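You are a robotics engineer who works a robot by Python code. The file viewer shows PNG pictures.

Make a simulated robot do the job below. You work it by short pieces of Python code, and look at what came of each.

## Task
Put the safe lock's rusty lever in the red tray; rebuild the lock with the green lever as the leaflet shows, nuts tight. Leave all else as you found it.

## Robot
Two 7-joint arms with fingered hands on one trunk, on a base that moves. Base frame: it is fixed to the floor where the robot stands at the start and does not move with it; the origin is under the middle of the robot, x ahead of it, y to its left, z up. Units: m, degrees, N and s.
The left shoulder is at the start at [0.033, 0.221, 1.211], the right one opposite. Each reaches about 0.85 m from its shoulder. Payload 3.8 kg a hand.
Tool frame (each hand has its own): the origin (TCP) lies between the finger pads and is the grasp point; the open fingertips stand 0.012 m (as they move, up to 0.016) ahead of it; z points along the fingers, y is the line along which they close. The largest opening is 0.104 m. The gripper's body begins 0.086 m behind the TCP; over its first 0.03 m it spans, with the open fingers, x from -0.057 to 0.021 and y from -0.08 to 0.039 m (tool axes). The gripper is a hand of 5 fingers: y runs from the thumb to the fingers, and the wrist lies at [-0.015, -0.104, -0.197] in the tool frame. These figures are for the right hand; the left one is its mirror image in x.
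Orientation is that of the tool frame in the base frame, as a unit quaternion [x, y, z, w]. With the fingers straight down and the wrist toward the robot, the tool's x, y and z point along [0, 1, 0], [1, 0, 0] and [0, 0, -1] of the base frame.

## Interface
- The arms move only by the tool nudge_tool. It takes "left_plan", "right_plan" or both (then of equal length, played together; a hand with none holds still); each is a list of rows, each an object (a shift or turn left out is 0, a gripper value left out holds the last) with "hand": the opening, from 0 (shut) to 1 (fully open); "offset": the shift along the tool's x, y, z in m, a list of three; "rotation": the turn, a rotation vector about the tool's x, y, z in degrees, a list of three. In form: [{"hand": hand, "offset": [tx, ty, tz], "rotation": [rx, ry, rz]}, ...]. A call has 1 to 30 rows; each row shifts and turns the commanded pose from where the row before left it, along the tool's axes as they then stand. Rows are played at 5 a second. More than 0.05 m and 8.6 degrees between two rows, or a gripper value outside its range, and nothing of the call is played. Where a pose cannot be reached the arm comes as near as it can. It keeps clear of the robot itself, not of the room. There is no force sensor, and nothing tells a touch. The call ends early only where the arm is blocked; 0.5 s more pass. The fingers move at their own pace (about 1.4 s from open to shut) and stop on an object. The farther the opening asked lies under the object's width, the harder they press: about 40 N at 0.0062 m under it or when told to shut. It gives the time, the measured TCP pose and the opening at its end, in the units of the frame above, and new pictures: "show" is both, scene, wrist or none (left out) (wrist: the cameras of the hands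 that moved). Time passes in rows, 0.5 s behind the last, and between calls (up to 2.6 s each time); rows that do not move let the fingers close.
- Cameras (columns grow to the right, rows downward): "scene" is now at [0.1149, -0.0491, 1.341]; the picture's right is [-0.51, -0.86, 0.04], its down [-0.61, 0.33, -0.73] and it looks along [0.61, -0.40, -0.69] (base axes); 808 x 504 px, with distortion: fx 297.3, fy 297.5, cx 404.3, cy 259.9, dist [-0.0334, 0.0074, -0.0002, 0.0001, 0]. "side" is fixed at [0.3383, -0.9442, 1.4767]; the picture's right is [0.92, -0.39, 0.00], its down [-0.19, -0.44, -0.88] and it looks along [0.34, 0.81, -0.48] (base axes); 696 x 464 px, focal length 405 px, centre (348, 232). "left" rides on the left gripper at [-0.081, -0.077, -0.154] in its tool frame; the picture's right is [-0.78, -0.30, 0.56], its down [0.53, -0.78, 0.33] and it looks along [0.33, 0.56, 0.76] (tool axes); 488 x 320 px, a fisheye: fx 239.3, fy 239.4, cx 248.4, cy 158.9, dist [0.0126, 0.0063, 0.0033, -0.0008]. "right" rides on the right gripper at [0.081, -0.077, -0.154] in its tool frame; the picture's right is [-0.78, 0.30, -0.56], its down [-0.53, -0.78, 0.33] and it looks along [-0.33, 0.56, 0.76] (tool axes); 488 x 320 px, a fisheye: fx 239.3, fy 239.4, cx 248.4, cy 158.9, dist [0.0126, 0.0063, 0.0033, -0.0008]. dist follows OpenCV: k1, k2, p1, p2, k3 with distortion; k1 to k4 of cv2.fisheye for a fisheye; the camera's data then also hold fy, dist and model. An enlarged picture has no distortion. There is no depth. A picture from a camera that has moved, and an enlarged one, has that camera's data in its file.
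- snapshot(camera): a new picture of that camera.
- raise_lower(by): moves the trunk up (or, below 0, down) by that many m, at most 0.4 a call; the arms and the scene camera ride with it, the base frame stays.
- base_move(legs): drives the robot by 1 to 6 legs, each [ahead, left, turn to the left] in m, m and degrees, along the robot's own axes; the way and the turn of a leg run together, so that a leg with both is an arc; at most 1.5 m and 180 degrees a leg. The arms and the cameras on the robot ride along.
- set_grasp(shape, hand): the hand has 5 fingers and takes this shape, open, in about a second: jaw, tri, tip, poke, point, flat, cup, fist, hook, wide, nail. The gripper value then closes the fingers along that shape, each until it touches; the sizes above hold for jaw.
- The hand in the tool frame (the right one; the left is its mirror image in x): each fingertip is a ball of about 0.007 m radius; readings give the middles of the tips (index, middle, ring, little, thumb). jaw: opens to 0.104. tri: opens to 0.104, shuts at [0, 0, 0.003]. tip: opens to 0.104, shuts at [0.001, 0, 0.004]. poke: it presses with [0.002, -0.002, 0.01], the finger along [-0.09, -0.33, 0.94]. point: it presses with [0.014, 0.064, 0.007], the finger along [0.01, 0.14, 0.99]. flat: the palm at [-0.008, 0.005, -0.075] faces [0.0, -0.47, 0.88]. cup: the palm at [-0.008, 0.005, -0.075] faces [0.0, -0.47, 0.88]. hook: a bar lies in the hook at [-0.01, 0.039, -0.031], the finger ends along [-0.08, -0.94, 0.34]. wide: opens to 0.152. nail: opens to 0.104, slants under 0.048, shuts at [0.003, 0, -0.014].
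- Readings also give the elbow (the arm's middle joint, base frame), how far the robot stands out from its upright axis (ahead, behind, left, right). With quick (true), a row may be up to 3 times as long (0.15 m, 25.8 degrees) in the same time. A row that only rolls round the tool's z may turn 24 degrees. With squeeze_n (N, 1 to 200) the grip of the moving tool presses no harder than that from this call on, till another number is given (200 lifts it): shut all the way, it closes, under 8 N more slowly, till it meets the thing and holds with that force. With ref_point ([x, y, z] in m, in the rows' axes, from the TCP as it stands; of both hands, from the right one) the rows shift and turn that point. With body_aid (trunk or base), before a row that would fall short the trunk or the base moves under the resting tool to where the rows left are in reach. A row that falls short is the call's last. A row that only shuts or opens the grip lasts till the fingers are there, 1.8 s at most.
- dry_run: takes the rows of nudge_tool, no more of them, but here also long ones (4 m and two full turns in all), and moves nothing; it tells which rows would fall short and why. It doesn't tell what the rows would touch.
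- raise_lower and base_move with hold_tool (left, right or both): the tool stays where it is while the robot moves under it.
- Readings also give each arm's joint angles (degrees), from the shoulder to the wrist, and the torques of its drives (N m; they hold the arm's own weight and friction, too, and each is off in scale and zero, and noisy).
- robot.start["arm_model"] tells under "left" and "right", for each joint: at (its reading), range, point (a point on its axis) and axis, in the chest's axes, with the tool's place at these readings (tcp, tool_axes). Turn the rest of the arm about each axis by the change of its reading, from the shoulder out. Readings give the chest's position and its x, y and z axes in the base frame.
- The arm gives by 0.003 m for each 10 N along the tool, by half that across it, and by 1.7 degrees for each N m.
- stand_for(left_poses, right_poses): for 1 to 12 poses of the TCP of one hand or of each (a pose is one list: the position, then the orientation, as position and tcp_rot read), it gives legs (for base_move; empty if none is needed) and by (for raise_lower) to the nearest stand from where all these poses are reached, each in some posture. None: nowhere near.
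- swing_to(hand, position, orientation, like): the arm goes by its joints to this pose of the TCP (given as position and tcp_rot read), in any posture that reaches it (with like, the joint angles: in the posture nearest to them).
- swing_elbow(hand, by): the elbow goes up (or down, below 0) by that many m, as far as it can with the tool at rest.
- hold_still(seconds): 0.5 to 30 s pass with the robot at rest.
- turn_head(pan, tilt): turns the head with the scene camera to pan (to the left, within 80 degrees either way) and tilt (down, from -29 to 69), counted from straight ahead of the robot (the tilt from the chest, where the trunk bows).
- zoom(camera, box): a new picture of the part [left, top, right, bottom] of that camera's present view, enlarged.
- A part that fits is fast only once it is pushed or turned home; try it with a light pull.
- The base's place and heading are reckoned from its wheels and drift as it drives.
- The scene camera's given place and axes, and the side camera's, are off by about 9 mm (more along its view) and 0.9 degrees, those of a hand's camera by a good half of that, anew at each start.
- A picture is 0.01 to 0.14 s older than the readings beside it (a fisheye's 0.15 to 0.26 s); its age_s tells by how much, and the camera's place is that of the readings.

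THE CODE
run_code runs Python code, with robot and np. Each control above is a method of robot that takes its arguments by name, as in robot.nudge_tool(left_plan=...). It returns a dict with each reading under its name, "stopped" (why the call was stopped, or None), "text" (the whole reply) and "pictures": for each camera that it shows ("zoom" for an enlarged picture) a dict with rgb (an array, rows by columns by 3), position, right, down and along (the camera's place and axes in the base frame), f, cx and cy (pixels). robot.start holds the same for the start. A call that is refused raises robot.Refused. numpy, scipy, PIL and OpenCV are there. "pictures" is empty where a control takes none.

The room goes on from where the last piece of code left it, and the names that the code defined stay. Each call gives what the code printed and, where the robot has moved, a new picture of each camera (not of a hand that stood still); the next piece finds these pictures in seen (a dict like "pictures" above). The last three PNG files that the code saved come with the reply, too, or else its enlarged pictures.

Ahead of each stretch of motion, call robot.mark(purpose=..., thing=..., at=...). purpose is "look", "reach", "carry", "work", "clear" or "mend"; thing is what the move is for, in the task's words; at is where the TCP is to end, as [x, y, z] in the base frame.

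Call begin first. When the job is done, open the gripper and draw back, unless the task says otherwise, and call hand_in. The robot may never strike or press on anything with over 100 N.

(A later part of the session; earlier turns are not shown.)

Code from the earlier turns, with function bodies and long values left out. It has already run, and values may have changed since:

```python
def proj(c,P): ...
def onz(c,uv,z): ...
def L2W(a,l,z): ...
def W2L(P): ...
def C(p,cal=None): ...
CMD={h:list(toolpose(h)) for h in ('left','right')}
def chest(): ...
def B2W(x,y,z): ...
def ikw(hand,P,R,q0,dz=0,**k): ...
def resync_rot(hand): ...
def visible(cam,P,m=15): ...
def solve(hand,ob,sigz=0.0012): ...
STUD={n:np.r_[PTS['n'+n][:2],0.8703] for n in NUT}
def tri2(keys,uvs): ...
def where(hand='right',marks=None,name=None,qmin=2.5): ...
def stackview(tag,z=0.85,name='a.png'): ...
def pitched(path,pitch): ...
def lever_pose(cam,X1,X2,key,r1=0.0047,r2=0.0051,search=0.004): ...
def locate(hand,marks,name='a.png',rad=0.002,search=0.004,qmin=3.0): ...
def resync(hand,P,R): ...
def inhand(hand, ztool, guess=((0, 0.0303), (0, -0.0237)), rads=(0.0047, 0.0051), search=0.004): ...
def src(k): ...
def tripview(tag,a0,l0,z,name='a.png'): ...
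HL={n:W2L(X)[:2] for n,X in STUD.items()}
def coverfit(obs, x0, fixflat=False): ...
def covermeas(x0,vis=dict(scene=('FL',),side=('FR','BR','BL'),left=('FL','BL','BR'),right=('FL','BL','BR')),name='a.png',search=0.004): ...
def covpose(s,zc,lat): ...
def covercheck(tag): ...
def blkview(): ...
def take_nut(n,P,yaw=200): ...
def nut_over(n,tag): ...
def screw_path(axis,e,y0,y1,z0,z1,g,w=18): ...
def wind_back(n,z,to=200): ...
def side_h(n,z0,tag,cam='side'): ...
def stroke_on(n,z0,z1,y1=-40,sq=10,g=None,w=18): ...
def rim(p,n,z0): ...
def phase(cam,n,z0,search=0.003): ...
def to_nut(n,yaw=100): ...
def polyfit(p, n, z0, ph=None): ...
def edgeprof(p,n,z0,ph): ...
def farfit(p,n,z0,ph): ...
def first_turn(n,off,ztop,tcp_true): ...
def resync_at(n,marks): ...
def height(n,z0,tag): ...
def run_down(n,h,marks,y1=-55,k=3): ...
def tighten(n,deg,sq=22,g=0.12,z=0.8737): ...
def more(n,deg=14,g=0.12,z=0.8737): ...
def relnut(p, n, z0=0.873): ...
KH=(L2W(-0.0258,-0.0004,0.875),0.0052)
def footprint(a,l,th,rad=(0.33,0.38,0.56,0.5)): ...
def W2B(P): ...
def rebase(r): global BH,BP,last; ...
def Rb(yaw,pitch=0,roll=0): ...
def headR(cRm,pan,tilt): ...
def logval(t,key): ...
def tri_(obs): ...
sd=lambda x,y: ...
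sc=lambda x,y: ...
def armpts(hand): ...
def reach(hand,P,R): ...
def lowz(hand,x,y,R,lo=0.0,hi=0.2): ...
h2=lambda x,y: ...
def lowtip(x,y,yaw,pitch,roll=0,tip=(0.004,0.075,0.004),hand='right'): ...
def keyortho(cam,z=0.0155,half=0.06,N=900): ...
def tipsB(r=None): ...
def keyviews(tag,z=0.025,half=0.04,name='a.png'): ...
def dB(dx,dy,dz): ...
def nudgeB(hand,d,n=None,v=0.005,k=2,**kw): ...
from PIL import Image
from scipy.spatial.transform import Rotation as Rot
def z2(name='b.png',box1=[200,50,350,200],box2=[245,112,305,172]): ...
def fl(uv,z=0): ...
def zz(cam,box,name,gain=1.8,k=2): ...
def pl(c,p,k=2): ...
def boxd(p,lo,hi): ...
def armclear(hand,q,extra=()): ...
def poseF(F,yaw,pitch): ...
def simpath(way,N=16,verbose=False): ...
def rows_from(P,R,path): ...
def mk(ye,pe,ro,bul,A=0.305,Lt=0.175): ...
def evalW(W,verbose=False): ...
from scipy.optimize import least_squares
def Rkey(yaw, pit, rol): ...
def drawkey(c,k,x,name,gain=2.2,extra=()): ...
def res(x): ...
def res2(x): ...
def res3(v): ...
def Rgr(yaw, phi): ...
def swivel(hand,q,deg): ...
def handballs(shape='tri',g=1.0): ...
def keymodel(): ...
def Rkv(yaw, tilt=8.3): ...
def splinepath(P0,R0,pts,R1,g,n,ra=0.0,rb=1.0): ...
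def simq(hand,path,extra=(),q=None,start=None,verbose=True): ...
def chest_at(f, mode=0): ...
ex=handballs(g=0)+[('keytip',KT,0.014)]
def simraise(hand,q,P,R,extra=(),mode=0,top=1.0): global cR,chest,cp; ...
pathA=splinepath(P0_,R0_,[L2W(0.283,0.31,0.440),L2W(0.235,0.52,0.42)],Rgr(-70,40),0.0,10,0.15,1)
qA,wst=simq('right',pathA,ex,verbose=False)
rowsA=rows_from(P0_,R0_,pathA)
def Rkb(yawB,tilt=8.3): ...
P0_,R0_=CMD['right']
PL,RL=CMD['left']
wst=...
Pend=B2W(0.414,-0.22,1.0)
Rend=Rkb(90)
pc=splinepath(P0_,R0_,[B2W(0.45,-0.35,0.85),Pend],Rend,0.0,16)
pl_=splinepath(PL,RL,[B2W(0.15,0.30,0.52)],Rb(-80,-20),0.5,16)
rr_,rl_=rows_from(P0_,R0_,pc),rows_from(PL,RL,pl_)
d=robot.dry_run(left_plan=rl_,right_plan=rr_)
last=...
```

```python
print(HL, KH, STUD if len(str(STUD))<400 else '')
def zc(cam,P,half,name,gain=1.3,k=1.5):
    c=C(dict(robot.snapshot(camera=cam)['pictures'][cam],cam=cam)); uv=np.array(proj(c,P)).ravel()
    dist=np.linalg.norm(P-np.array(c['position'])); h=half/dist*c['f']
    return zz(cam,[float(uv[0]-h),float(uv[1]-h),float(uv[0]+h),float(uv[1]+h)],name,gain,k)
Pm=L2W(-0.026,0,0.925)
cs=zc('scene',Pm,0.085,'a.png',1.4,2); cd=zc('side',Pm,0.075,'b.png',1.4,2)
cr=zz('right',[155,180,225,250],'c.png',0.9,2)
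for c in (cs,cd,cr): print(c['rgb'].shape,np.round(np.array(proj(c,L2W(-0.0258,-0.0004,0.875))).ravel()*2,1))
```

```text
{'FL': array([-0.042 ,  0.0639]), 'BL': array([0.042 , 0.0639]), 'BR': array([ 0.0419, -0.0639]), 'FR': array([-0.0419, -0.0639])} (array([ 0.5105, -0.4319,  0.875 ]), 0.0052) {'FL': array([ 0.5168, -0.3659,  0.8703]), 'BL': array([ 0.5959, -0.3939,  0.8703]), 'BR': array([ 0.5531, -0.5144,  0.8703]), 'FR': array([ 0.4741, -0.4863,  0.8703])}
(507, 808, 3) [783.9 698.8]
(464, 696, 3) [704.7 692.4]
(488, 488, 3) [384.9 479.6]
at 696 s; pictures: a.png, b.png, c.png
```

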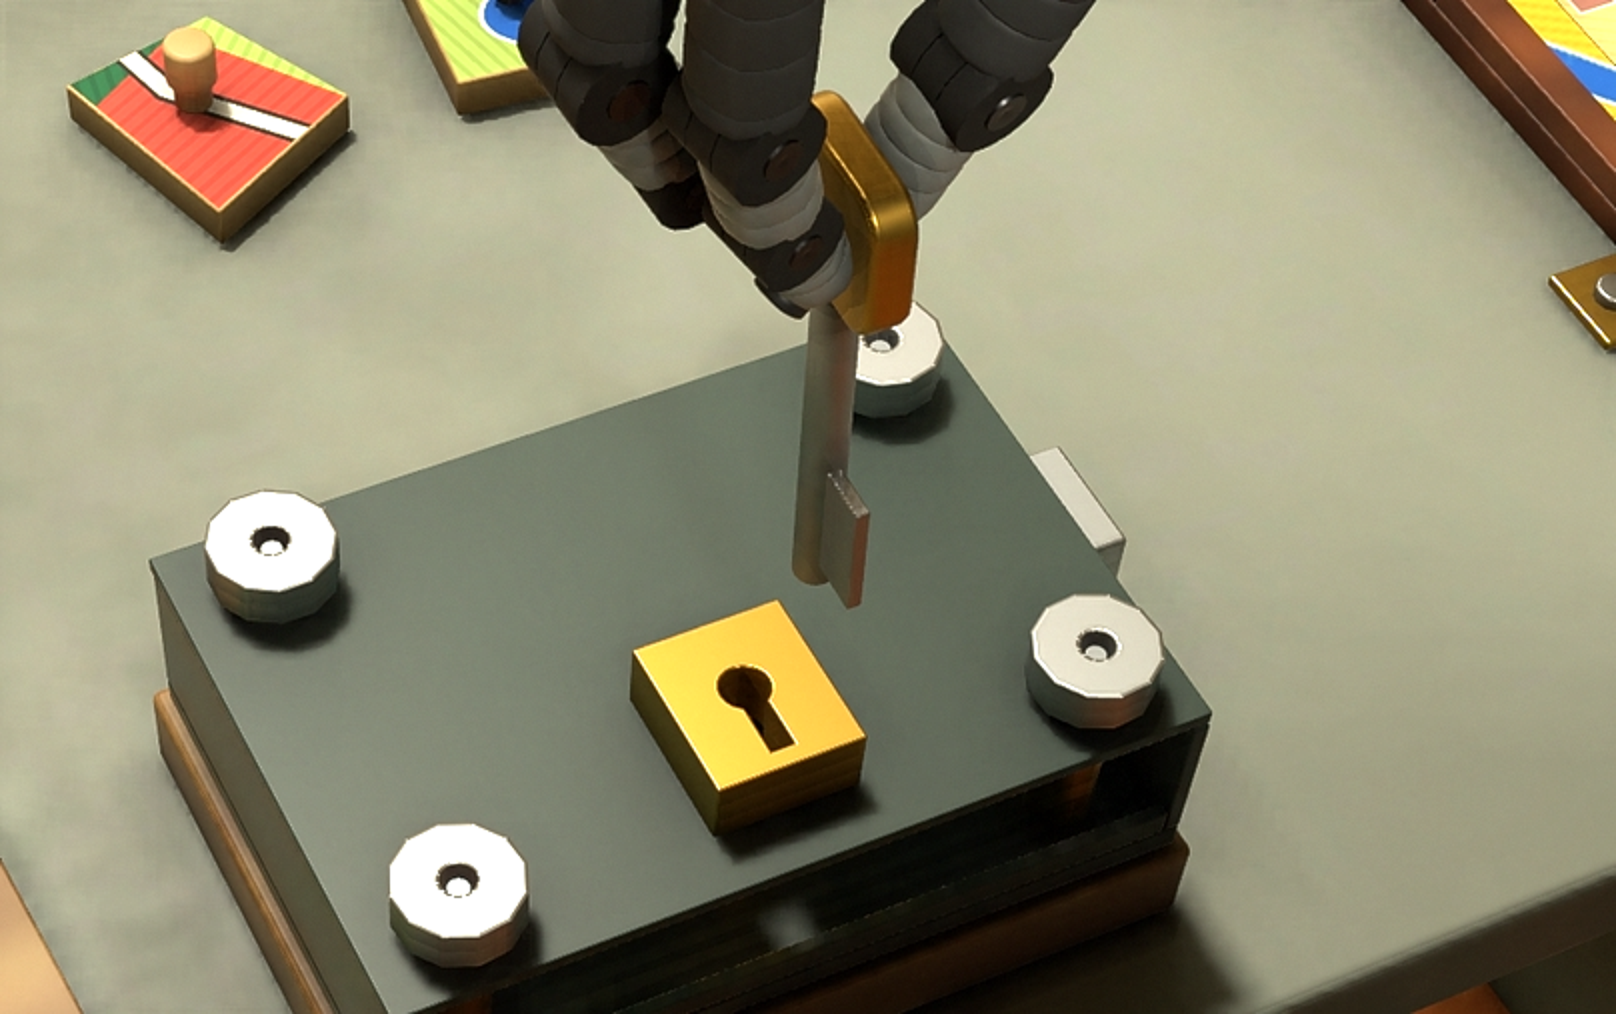

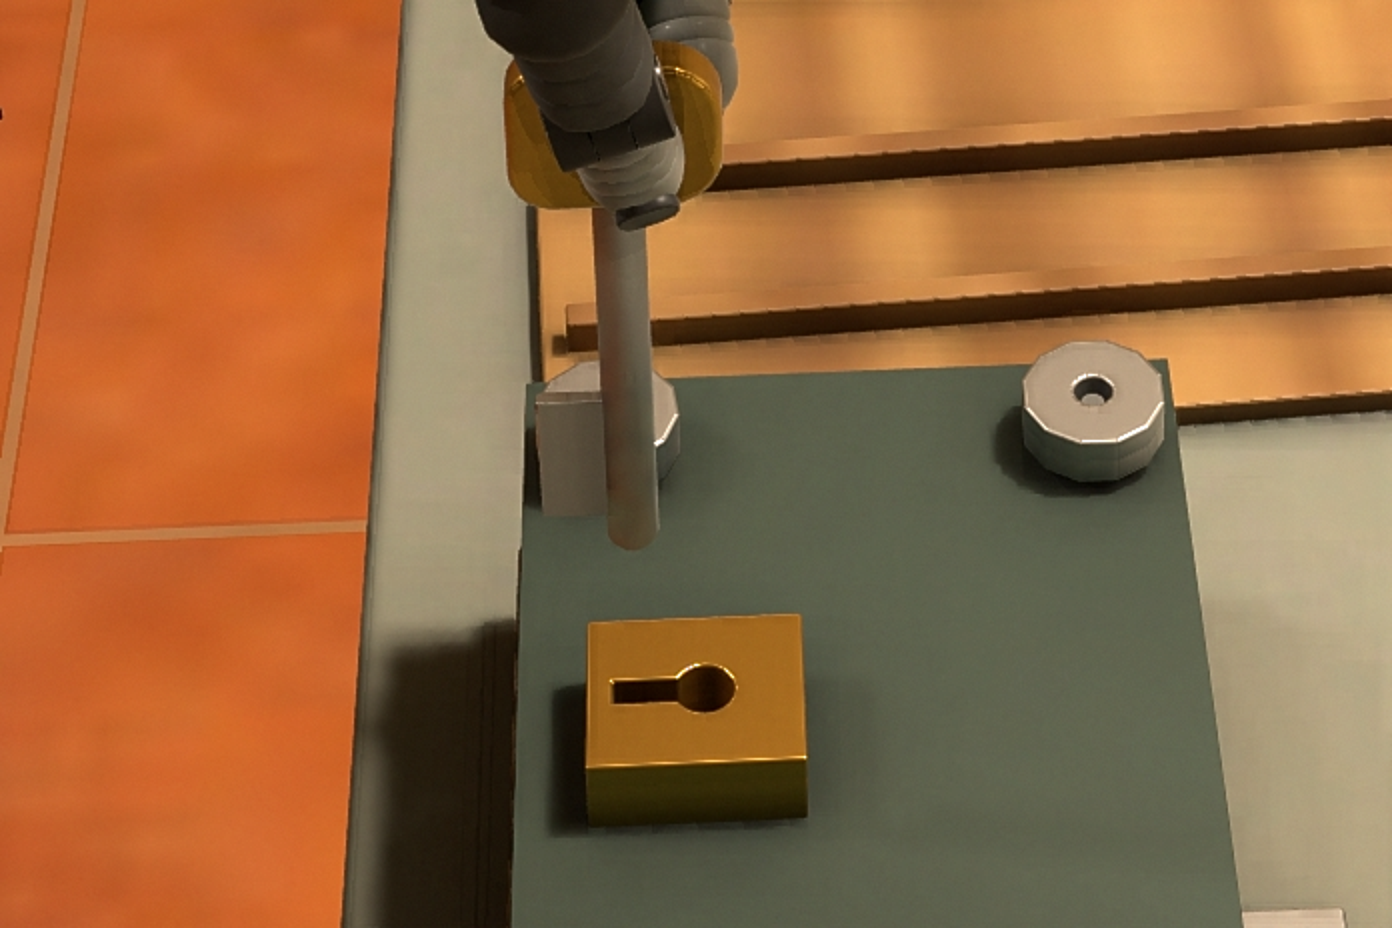

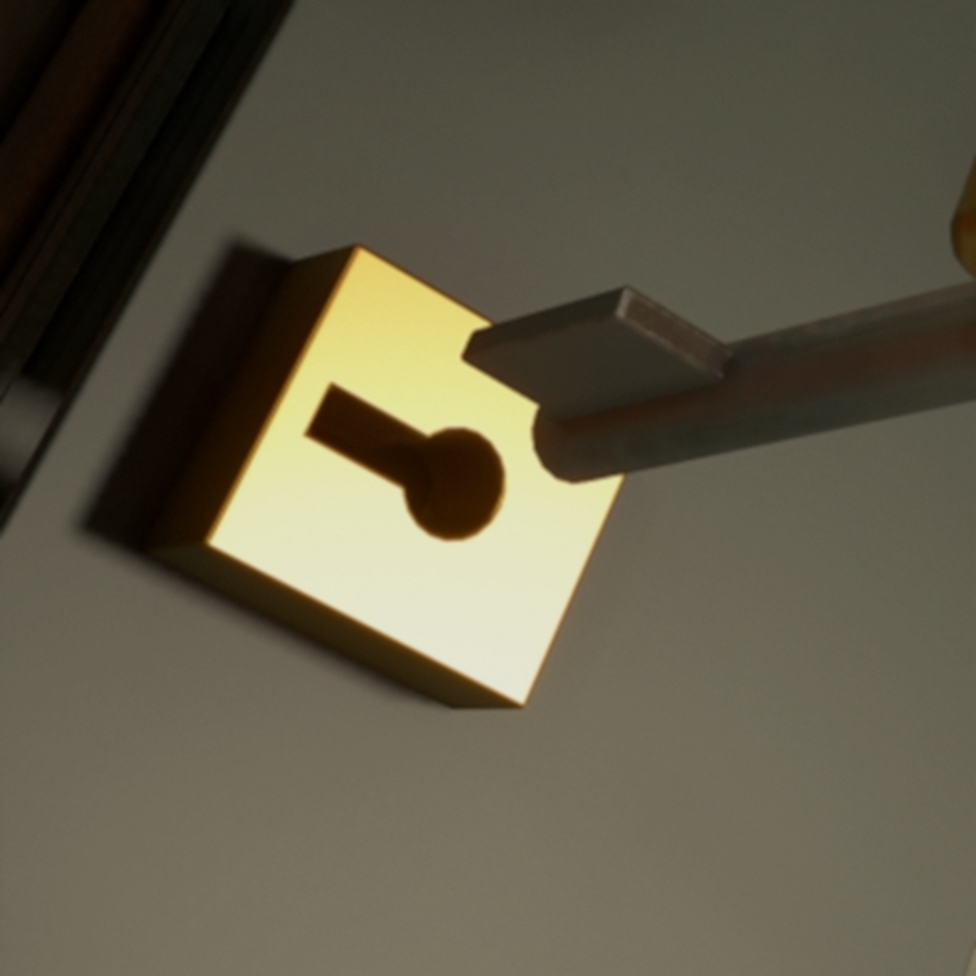

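```python
def pj(c,P,k=2): return np.array(proj(c,P)).ravel()*k
BLK={n:onz(cd,(u_[0]/2,u_[1]/2),0.875) for n,u_ in dict(fl=(588,623),bl=(801,614),br=(806,757),fr=(587,766),hole=(707,688),sl=(611,680),sr=(611,705)).items()}
print({n:np.round(np.array(W2L(p))[:2]*1000,1) for n,p in BLK.items()})
HOLE=BLK['hole']
def drift(P,x):  # true world -> odometry world
    return HOLE+Rot.from_euler('z',x[3],degrees=True).as_matrix()@(P-HOLE)+np.array(x[:3])
so=[(BLK['bl'],(633,650)),(BLK['br'],(779,601)),(BLK['fr'],(866,735)),(BLK['fl'],(719,788)),(HOLE,(745,686))]+[(L2W(*HL[n],0.873),uv) for n,uv in dict(BL=(270,541),FL=(458,878),FR=(1096,643),BR=(880,337)).items()]
f=lambda v:np.concatenate([pj(cs,drift(P,[v[0],v[1],0,v[2]]))-uv for P,uv in so])
s=least_squares(f,[0,0,0],x_scale=[.001,.001,.1]); xs=[s.x[0],s.x[1],0,s.x[2]]; print('scene drift',np.round(xs,4),np.round(f(s.x)))
ro=[(BLK['fl'],(358,245)),(BLK['fr'],(207,543)),(BLK['br'],(524,706)),(HOLE,(454,484)),(BLK['sl'],(331,383)),(BLK['sr'],(305,435))]
f=lambda v:np.concatenate([pj(cr,drift(P,[v[0],v[1],0,v[2]]))-uv for P,uv in ro])
s=least_squares(f,[0,0,0],x_scale=[.001,.001,.1]); xr=[s.x[0],s.x[1],0,s.x[2]]; print('right drift',np.round(xr,4),np.round(f(s.x)))
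def keyP(v,p):  # v: tip a,l,z, tilt a, tilt l (deg, of the upper end), yaw of bit (0 = -a); p=(up, bit, left)
    up=np.array([np.tan(np.radians(v[3])),np.tan(np.radians(v[4])),1]); up/=np.linalg.norm(up)
    b=np.array([-np.cos(np.radians(v[5])),-np.sin(np.radians(v[5])),0]); b-=up*(b@up); b/=np.linalg.norm(b); n=np.cross(b,up)
    return L2W(*(np.array(v[:3])+p[0]*up+p[1]*b+p[2]*n))
def linres(c,x,v,pts,k=2):
    a=pj(c,drift(keyP(v,(0.0,0,0)),x),k); b=pj(c,drift(keyP(v,(0.06,0,0)),x),k); n=np.array([-(b-a)[1],(b-a)[0]]); n/=np.linalg.norm(n)
    return [n@(np.array(p)-a) for p in pts]
x0=[0,0,0,0]
def fk1(w):
    v=w[:6]; b0,b1,bd,bt=w[6:]
    e=linres(cd,x0,v,[(620,235),(627,380),(633,525)])+linres(cs,xs,v,[(833,335),(822,460)])+[0.5*t for t in linres(cr,xr,v,[(960,346),(745,393)])]
    for c,x,p,uv,wt in [(cd,x0,(0,0,0),(633,532),.5),(cs,xs,(0,0,0),(814,567),.5),(cd,x0,(b1,bd,-bt),(535,405),1),(cd,x0,(b0,bd,-bt),(542,515),1),(cd,x0,(b1,bd,bt),(536,393),1),
        (cs,xs,(b1,bd,bt),(855,517),1),(cs,xs,(b0,bd,bt),(846,608),1),(cs,xs,(b1,bd,-bt),(869,512),1),(cs,xs,(b0,bd,-bt),(861,603),1),
        (cr,xr,(b0,bd,-bt),(463,357),.5),(cr,xr,(b1,bd,-bt),(616,318),.5),(cr,xr,(b1,bd,bt),(627,287),.5)]:
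        e+=list((pj(c,drift(keyP(v,p),x))-uv)*wt)
    return np.array(e)
s=least_squares(fk1,[-0.035,0,0.915,0,0,0,0.004,0.026,0.0135,0.0015],x_scale=[.001]*3+[1]*3+[.001]*4); w=s.x
print('tip',np.round(w[:3]*1000,1),'tilt a,l, yaw',np.round(w[3:6],2),'bit',np.round(w[6:]*1000,1)); print(np.round(fk1(w),1))
print('TCP true',W2L(np.array(last['right_position'])-np.array(xs[:3])))
```

```text
{'fl': array([-44.6,  14.9]), 'bl': array([-9.9, 15. ]), 'br': array([-10. , -14.2]), 'fr': array([-44.5, -14.1]), 'hole': array([-25.4,   0.5]), 'sl': array([-40.8,   2.9]), 'sr': array([-40.8,  -2.2])}
scene drift [0.0065 0.0023 0.     0.6229] [ 0. -1. -2. -2. -1.  0.  1.  2. -1. -1.  1. -0.  1.  1.  1.  0.  1.  1.]
right drift [ 0.0065 -0.0003  0.      0.333 ] [-1.  1. -2. -1.  0.  0.  3.  0. -0.  0.  0. -0.]
tip [-36.2  -3.8 915.3] tilt a,l, yaw [-0.42  2.72 -0.59] bit [ 5.7 28.1 13.5  1.2]
[ 2.6  2.3  1.1  3.3  1.7 -2.1 -3.5 -0.4 -0.9 -1.   1.1  1.  -5.1  0.8 -3.9  0.5 -4.  -2.  -0.1 -1.2 -0.4 -2.6 -0.1 -3.3 -0.3 -5.2  4.6 -5.7  2.8
 -4.7  3.6]
TCP true [-0.032  -0.0008  0.9991]
at 696 s; pictures: none, as the robot has not moved
```

```python
def dL(d): return L2W(*d)-L2W(0,0,0)
def correct(w,target,tilt=(1,1,1),n=6,vz=None):
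    P0_,R0_=CMD['right']
    tipO=drift(L2W(*w[:3]),xs)-np.array(last['right_position'])+P0_   # tip in the commanded frame
    up=np.array([np.tan(np.radians(w[3]*tilt[0])),np.tan(np.radians(w[4]*tilt[1])),1]); up/=np.linalg.norm(up); upW=dL(up)
    rv=np.cross(upW,[0,0,1.0])+np.radians(-w[5]*tilt[2])*np.array([0,0,1.0])
    d=dL(np.array(target)-np.array(w[:3])); out=[]
    k=np.arange(1,n+1); ww=np.minimum(np.minimum(k/2,(n+1-k)/2.5),1); u=np.cumsum(ww)/ww.sum()
    for t in u:
        th=min(1,t*1.3); Rc=Rot.from_rotvec(rv*th).as_matrix()
        out.append((tipO+np.array([d[0]*th,d[1]*th,d[2]*t])+Rc@(P0_-tipO),Rc@R0_,0.0))
    return out
HL0=np.array(W2L(HOLE))
path=correct(w,(HL0[0],HL0[1],0.880),(1,0.9,1),n=7)
robot.mark(purpose='carry',thing='key',at=[float(x) for x in path[-1][0]])
r=robot.nudge_tool(right_plan=rows_from(*CMD['right'],path+[path[-1]])); last=r; CMD['right']=path[-1][:2]
print(r['time'],r['stopped'],r['right_fingertips'],r['right_gripper_width'],r['chest position'])
Pm=L2W(-0.026,0,0.905)
cs=zc('scene',drift(Pm,xs),0.055,'a.png',1.5,2); cd=zc('side',Pm,0.05,'b.png',1.5,2)
cr=zz('right',[165,180,225,240],'c.png',0.9,2)
```

```text
698.6 None [[0.0095, 0.0078, 0.004], [-0.0082, 0.0087, 0.0046], [-0.0253, -0.0036, -0.0665], [-0.0376, -0.0058, -0.071], [0.0012, -0.0092, 0.0034]] 0.0018 [0.1971, -0.08, 1.2116]
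at 699 s; pictures: scene, right, side, a.png, b.png, c.png
```

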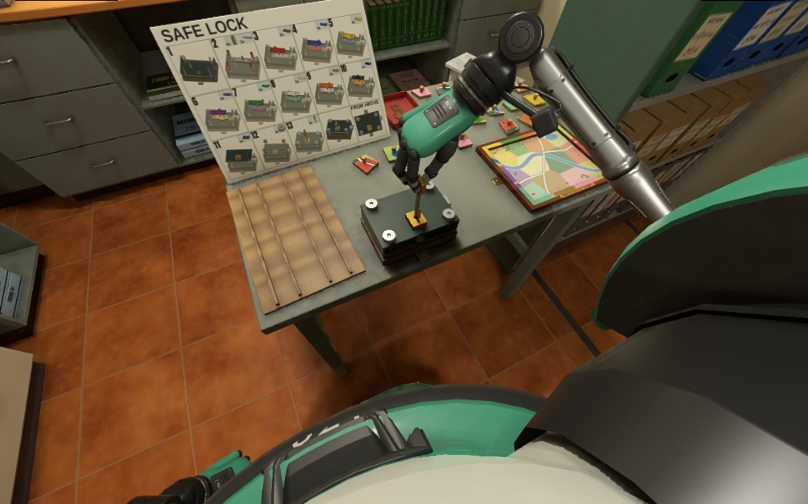

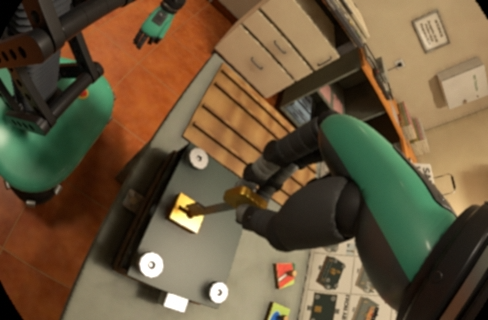

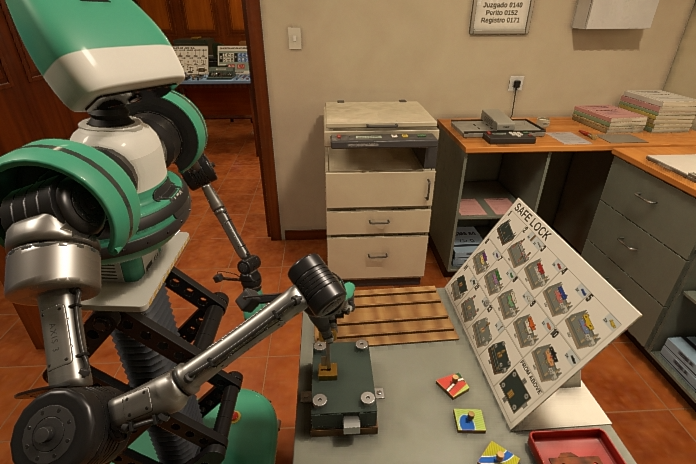

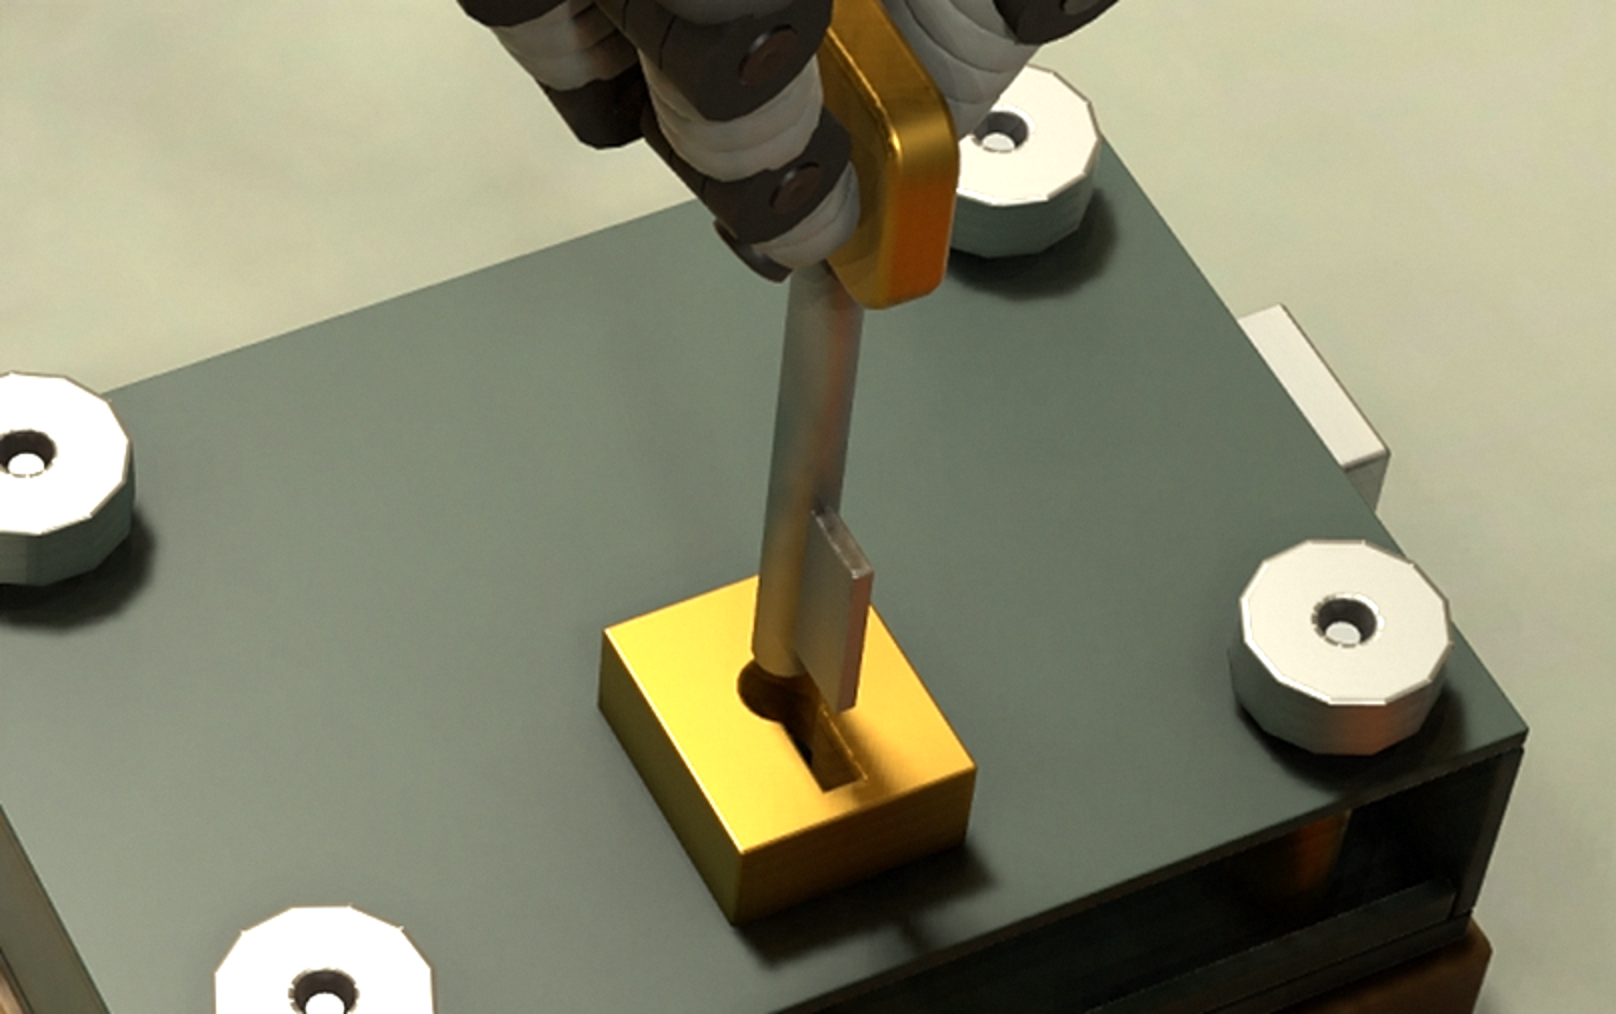

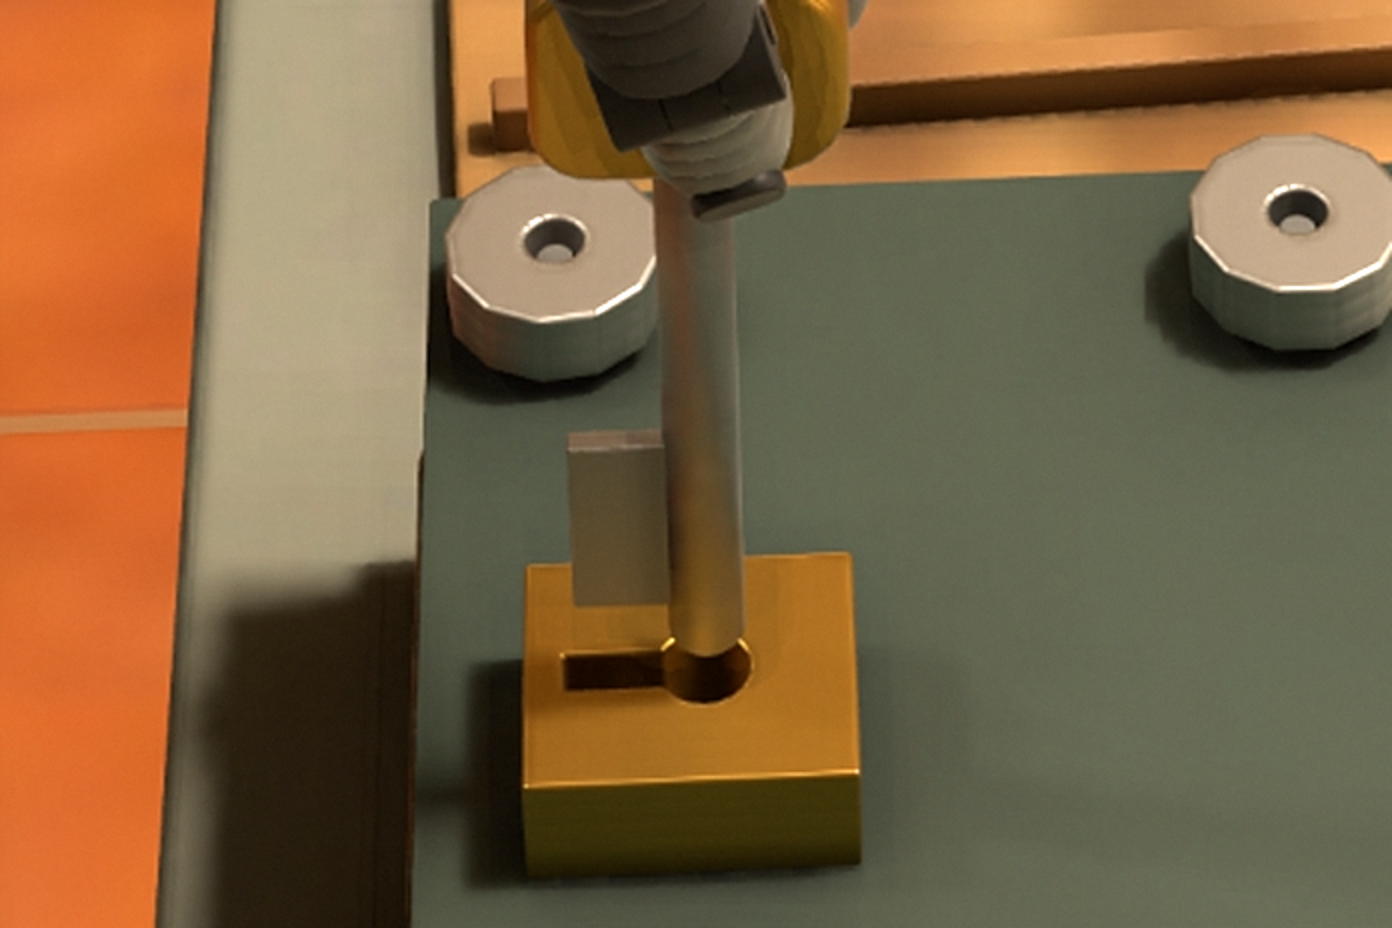

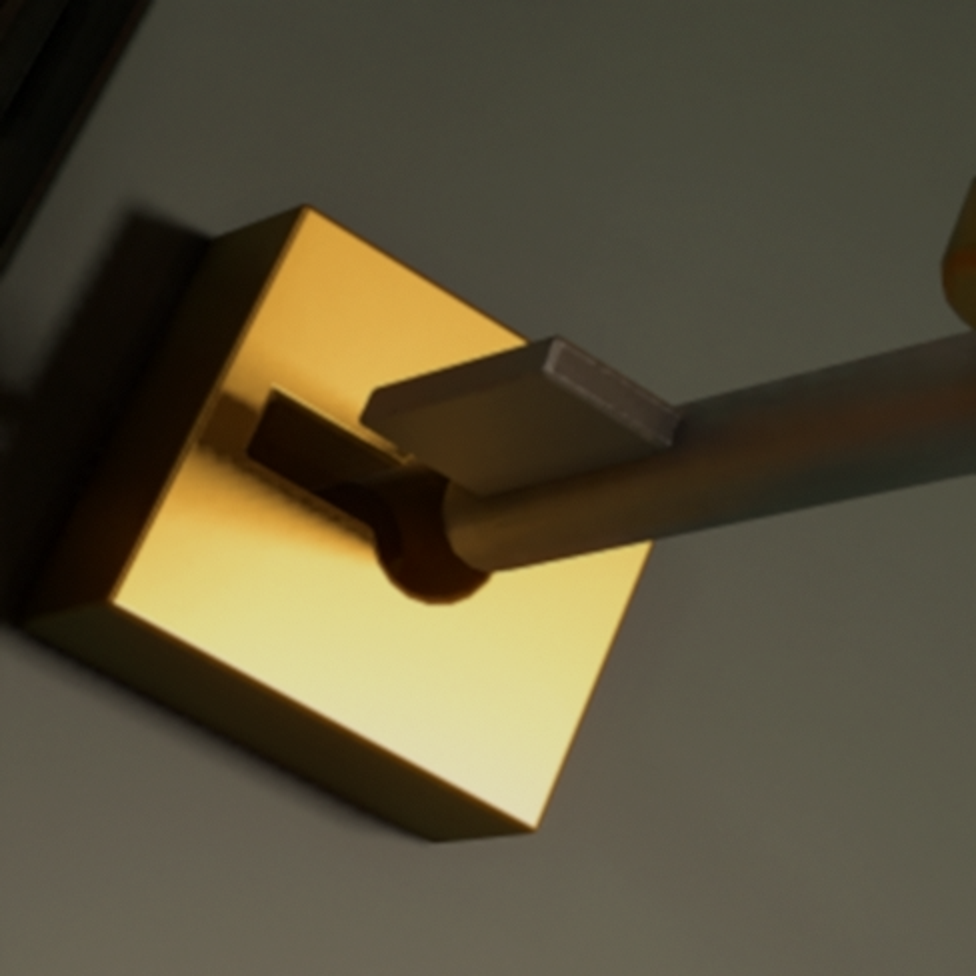

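```python
so=[(BLK['bl'],(604,630)),(BLK['fr'],(976,767)),(BLK['fl'],(742,852)),(BLK['sl'],(823,792)),(BLK['sr'],(866,779))]+[(L2W(*HL[n],0.873),uv) for n,uv in dict(BL=(27,452),FL=(324,992),FR=(1346,620),BR=(1000,130)).items()]
f=lambda v:np.concatenate([pj(cs,drift(P,[v[0],v[1],0,v[2]]))-uv for P,uv in so])
s=least_squares(f,[0,0,0],x_scale=[.001,.001,.1]); xs=[s.x[0],s.x[1],0,s.x[2]]; print('scene drift',np.round(xs,4),np.round(f(s.x)))
ro=[(BLK['fl'],(307,205)),(BLK['fr'],(111,602)),(BLK['br'],(536,829)),(BLK['sl'],(273,389)),(BLK['sr'],(247,455))]
f=lambda v:np.concatenate([pj(cr,drift(P,[v[0],v[1],0,v[2]]))-uv for P,uv in ro])
s=least_squares(f,[0,0,0],x_scale=[.001,.001,.1]); xr=[s.x[0],s.x[1],0,s.x[2]]; print('right drift',np.round(xr,4),np.round(f(s.x)))
print('side hole',pj(cd,HOLE))
def fk2(w):
    v=w[:6]; b0,b1,bd,bt=w[6:]
    e=linres(cd,x0,v,[(697,240),(703,430),(707,600)])+linres(cs,xs,v,[(824,320),(800,490)])+[0.5*t for t in linres(cr,xr,v,[(960,407),(700,466)])]
    for c,x,p,uv,wt in [(cd,x0,(0,0,0),(707,630),.5),(cs,xs,(0,0,0),(785,650),.5),(cd,x0,(b1,bd,-bt),(568,451),1),(cd,x0,(b0,bd,-bt),(575,605),1),(cd,x0,(b1,bd,bt),(569,434),1),
        (cs,xs,(b1,bd,bt),(853,577),1),(cs,xs,(b0,bd,bt),(838,711),1),(cs,xs,(b1,bd,-bt),(873,570),1),(cs,xs,(b0,bd,-bt),(854,706),1),
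        (cr,xr,(b0,bd,-bt),(360,418),.5),(cr,xr,(b1,bd,-bt),(542,372),.5),(cr,xr,(b1,bd,bt),(556,337),.5)]:
        e+=list((pj(c,drift(keyP(v,p),x))-uv)*wt)
    return np.array(e)
s=least_squares(fk2,[-0.025,0,0.88,0,0,0,0.004,0.026,0.0135,0.0015],x_scale=[.001]*3+[1]*3+[.001]*4); w=s.x
print('tip',np.round(w[:3]*1000,1),'hole',np.round(HL0*1000,1),'tilt a,l, yaw',np.round(w[3:6],2),'bit',np.round(w[6:]*1000,1)); print(np.round(fk2(w),1))
print('bit outer bottom',np.round(np.array(W2L(keyP(w[:6],(w[6],w[8],0))))*1000,1))
```

```text
scene drift [0.0063 0.0024 0.     0.4351] [ 0. -2. -1. -1.  0.  0.  1. -0. -2. -2. -1.  1.  1.  2.  1.  1.  1.  1.]
right drift [0.0059 0.0011 0.     0.4368] [-0. -0. -1. -3.  4.  2.  3. -1. -5.  2.]
side hole [707.5192 664.9877]
tip [-25.3   0.5 880.5] hole [-25.4   0.5 875. ] tilt a,l, yaw [-0.   -0.02  0.49] bit [ 5.7 28.1 13.7  1.1]
[ 1.7  1.6  0.1  3.5 -1.4 -2.1 -2.3  0.4 -1.4 -0.9  1.5 -0.3 -2.4 -0.4 -2.  -1.4 -1.4  0.1  0.2 -2.2  0.9 -1.8  0.7 -0.7 -0.6 -1.5  4.2 -1.5  1.9
 -1.6  3.3]
bit outer bottom [-39.    0.4 886.2]
at 699 s; pictures: none, as the robot has not moved
```

```python
ref0=zz('right',[170,140,290,260],'c.png',1.2,1)['rgb'].copy()
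P0_,R0_=CMD['right']
path=[(P0_-np.array([0,0,dz]),R0_,0.0) for dz in (0.002,0.0055,0.0095,0.014,0.019,0.024,0.028,0.031)]
robot.mark(purpose='work',thing='key',at=[float(x) for x in P0_-np.array([0,0,0.059])])
r=robot.nudge_tool(right_plan=rows_from(P0_,R0_,path)); last=r; CMD['right']=path[-1][:2]
print(r['time'],r['stopped'],r['right_fingertips'],r['right_gripper_width'],r['right_position'],P0_-[0,0,0.031])
Pm=L2W(-0.026,0,0.90)
cs=zc('scene',drift(Pm,xs),0.055,'a.png',1.5,2); cd=zc('side',Pm,0.05,'b.png',1.5,2)
now=zz('right',[170,140,290,260],'c.png',1.2,1)['rgb']
Image.fromarray(np.hstack([ref0,now])).resize((1600,800),Image.BICUBIC).save('c.png')
```

```text
700.6 None [[0.0095, 0.0078, 0.004], [-0.0082, 0.0087, 0.0046], [-0.0253, -0.0036, -0.0665], [-0.0376, -0.0058, -0.071], [0.0012, -0.0092, 0.0034]] 0.0018 [0.5203, -0.4303, 0.9321] [ 0.5219 -0.4309  0.9328]
at 701 s; pictures: scene, right, side, a.png, b.png, c.png
```

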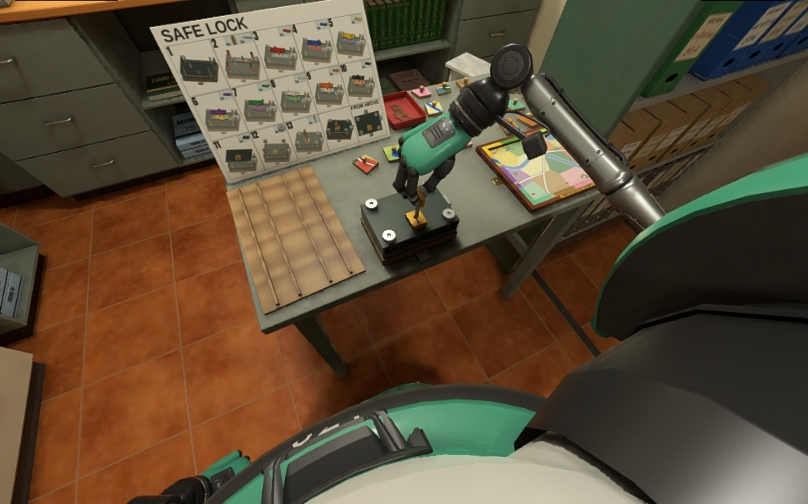

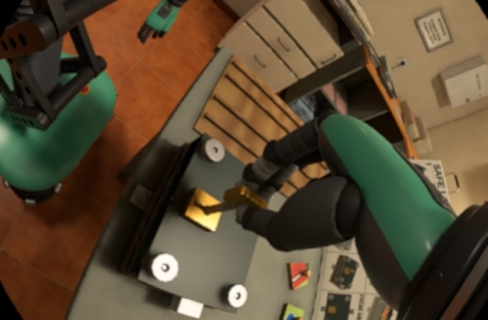

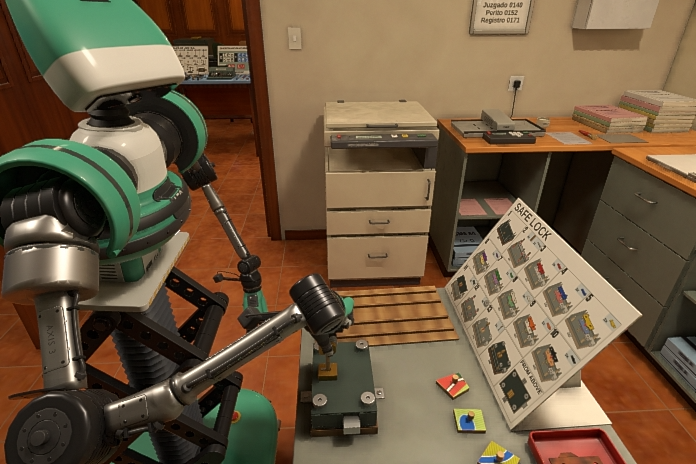

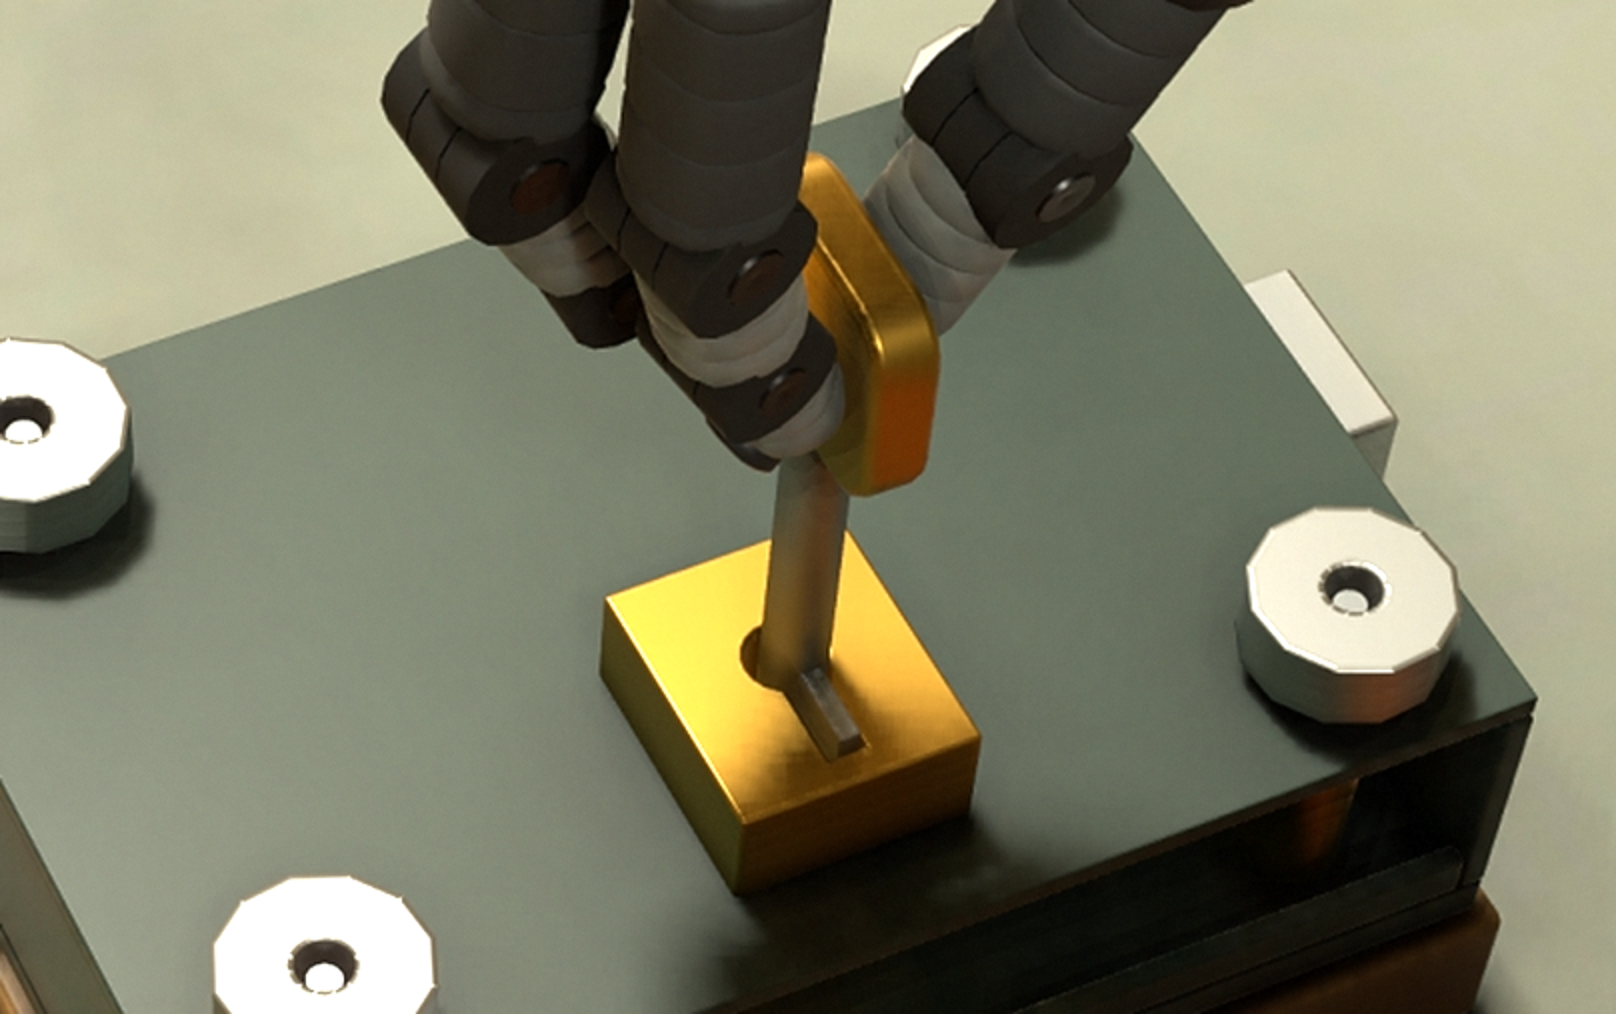

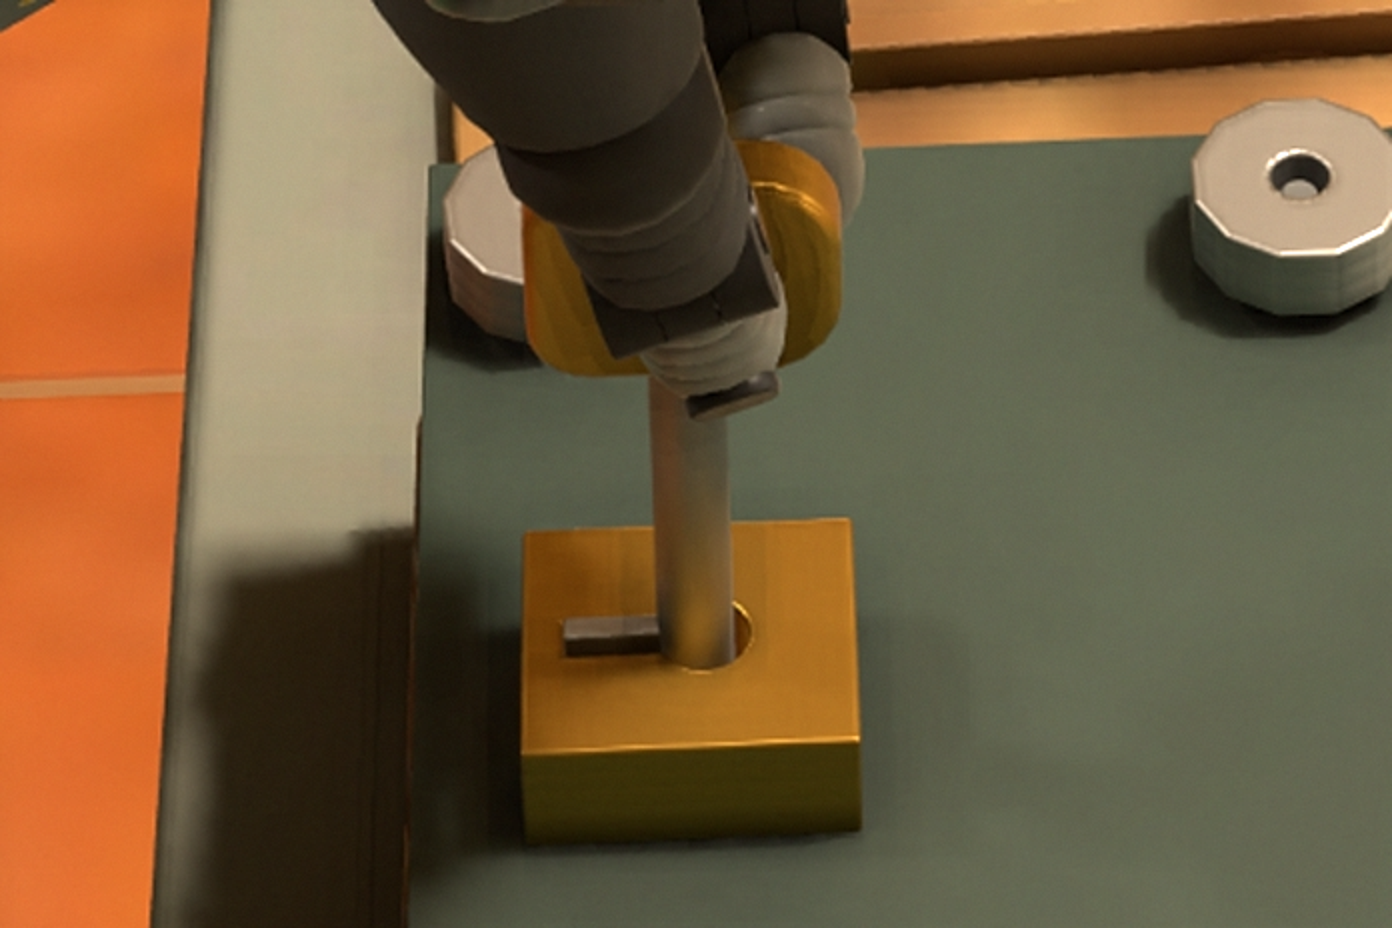

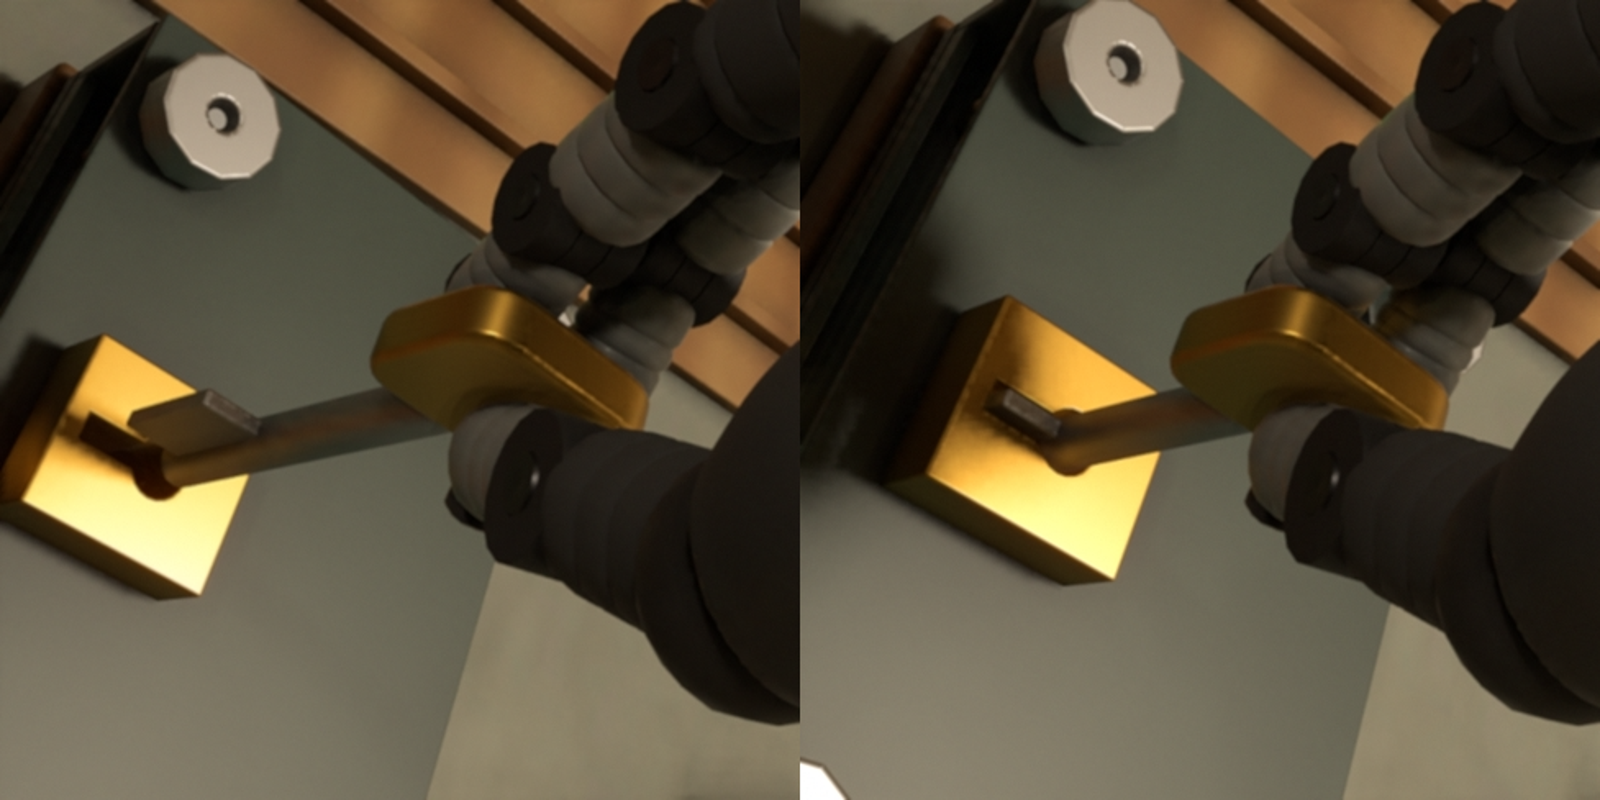

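```python
P0_,R0_=CMD['right']
path=[(P0_+dL((0.0016*t,0.0008*t,-dz)),R0_,0.0) for t,dz in ((0.5,0.0015),(0.85,0.005),(1,0.010),(1,0.015),(1,0.0195),(1,0.023),(1,0.0255),(1,0.0265))]
r=robot.nudge_tool(right_plan=rows_from(P0_,R0_,path)); last=r; CMD['right']=path[-1][:2]
print(r['time'],r['stopped'],r['right_fingertips'],r['right_gripper_width'],r['right_position'],path[-1][0])
Pm=L2W(-0.026,0,0.89)
cs=zc('scene',drift(Pm,xs),0.055,'a.png',1.5,2); cd=zc('side',Pm,0.05,'b.png',1.5,2)
now=zz('right',[170,140,290,260],'c.png',1.2,1)['rgb']
Image.fromarray(np.hstack([ref0,now])).resize((1600,800),Image.BICUBIC).save('c.png')
```

```text
702.5 None [[0.0095, 0.0078, 0.004], [-0.0082, 0.0087, 0.0046], [-0.0253, -0.0036, -0.0665], [-0.0376, -0.0058, -0.071], [0.0012, -0.0092, 0.0034]] 0.002 [0.5217, -0.4319, 0.9101] [ 0.5237 -0.4307  0.9063]
at 702 s; pictures: scene, right, side, a.png, b.png, c.png
```

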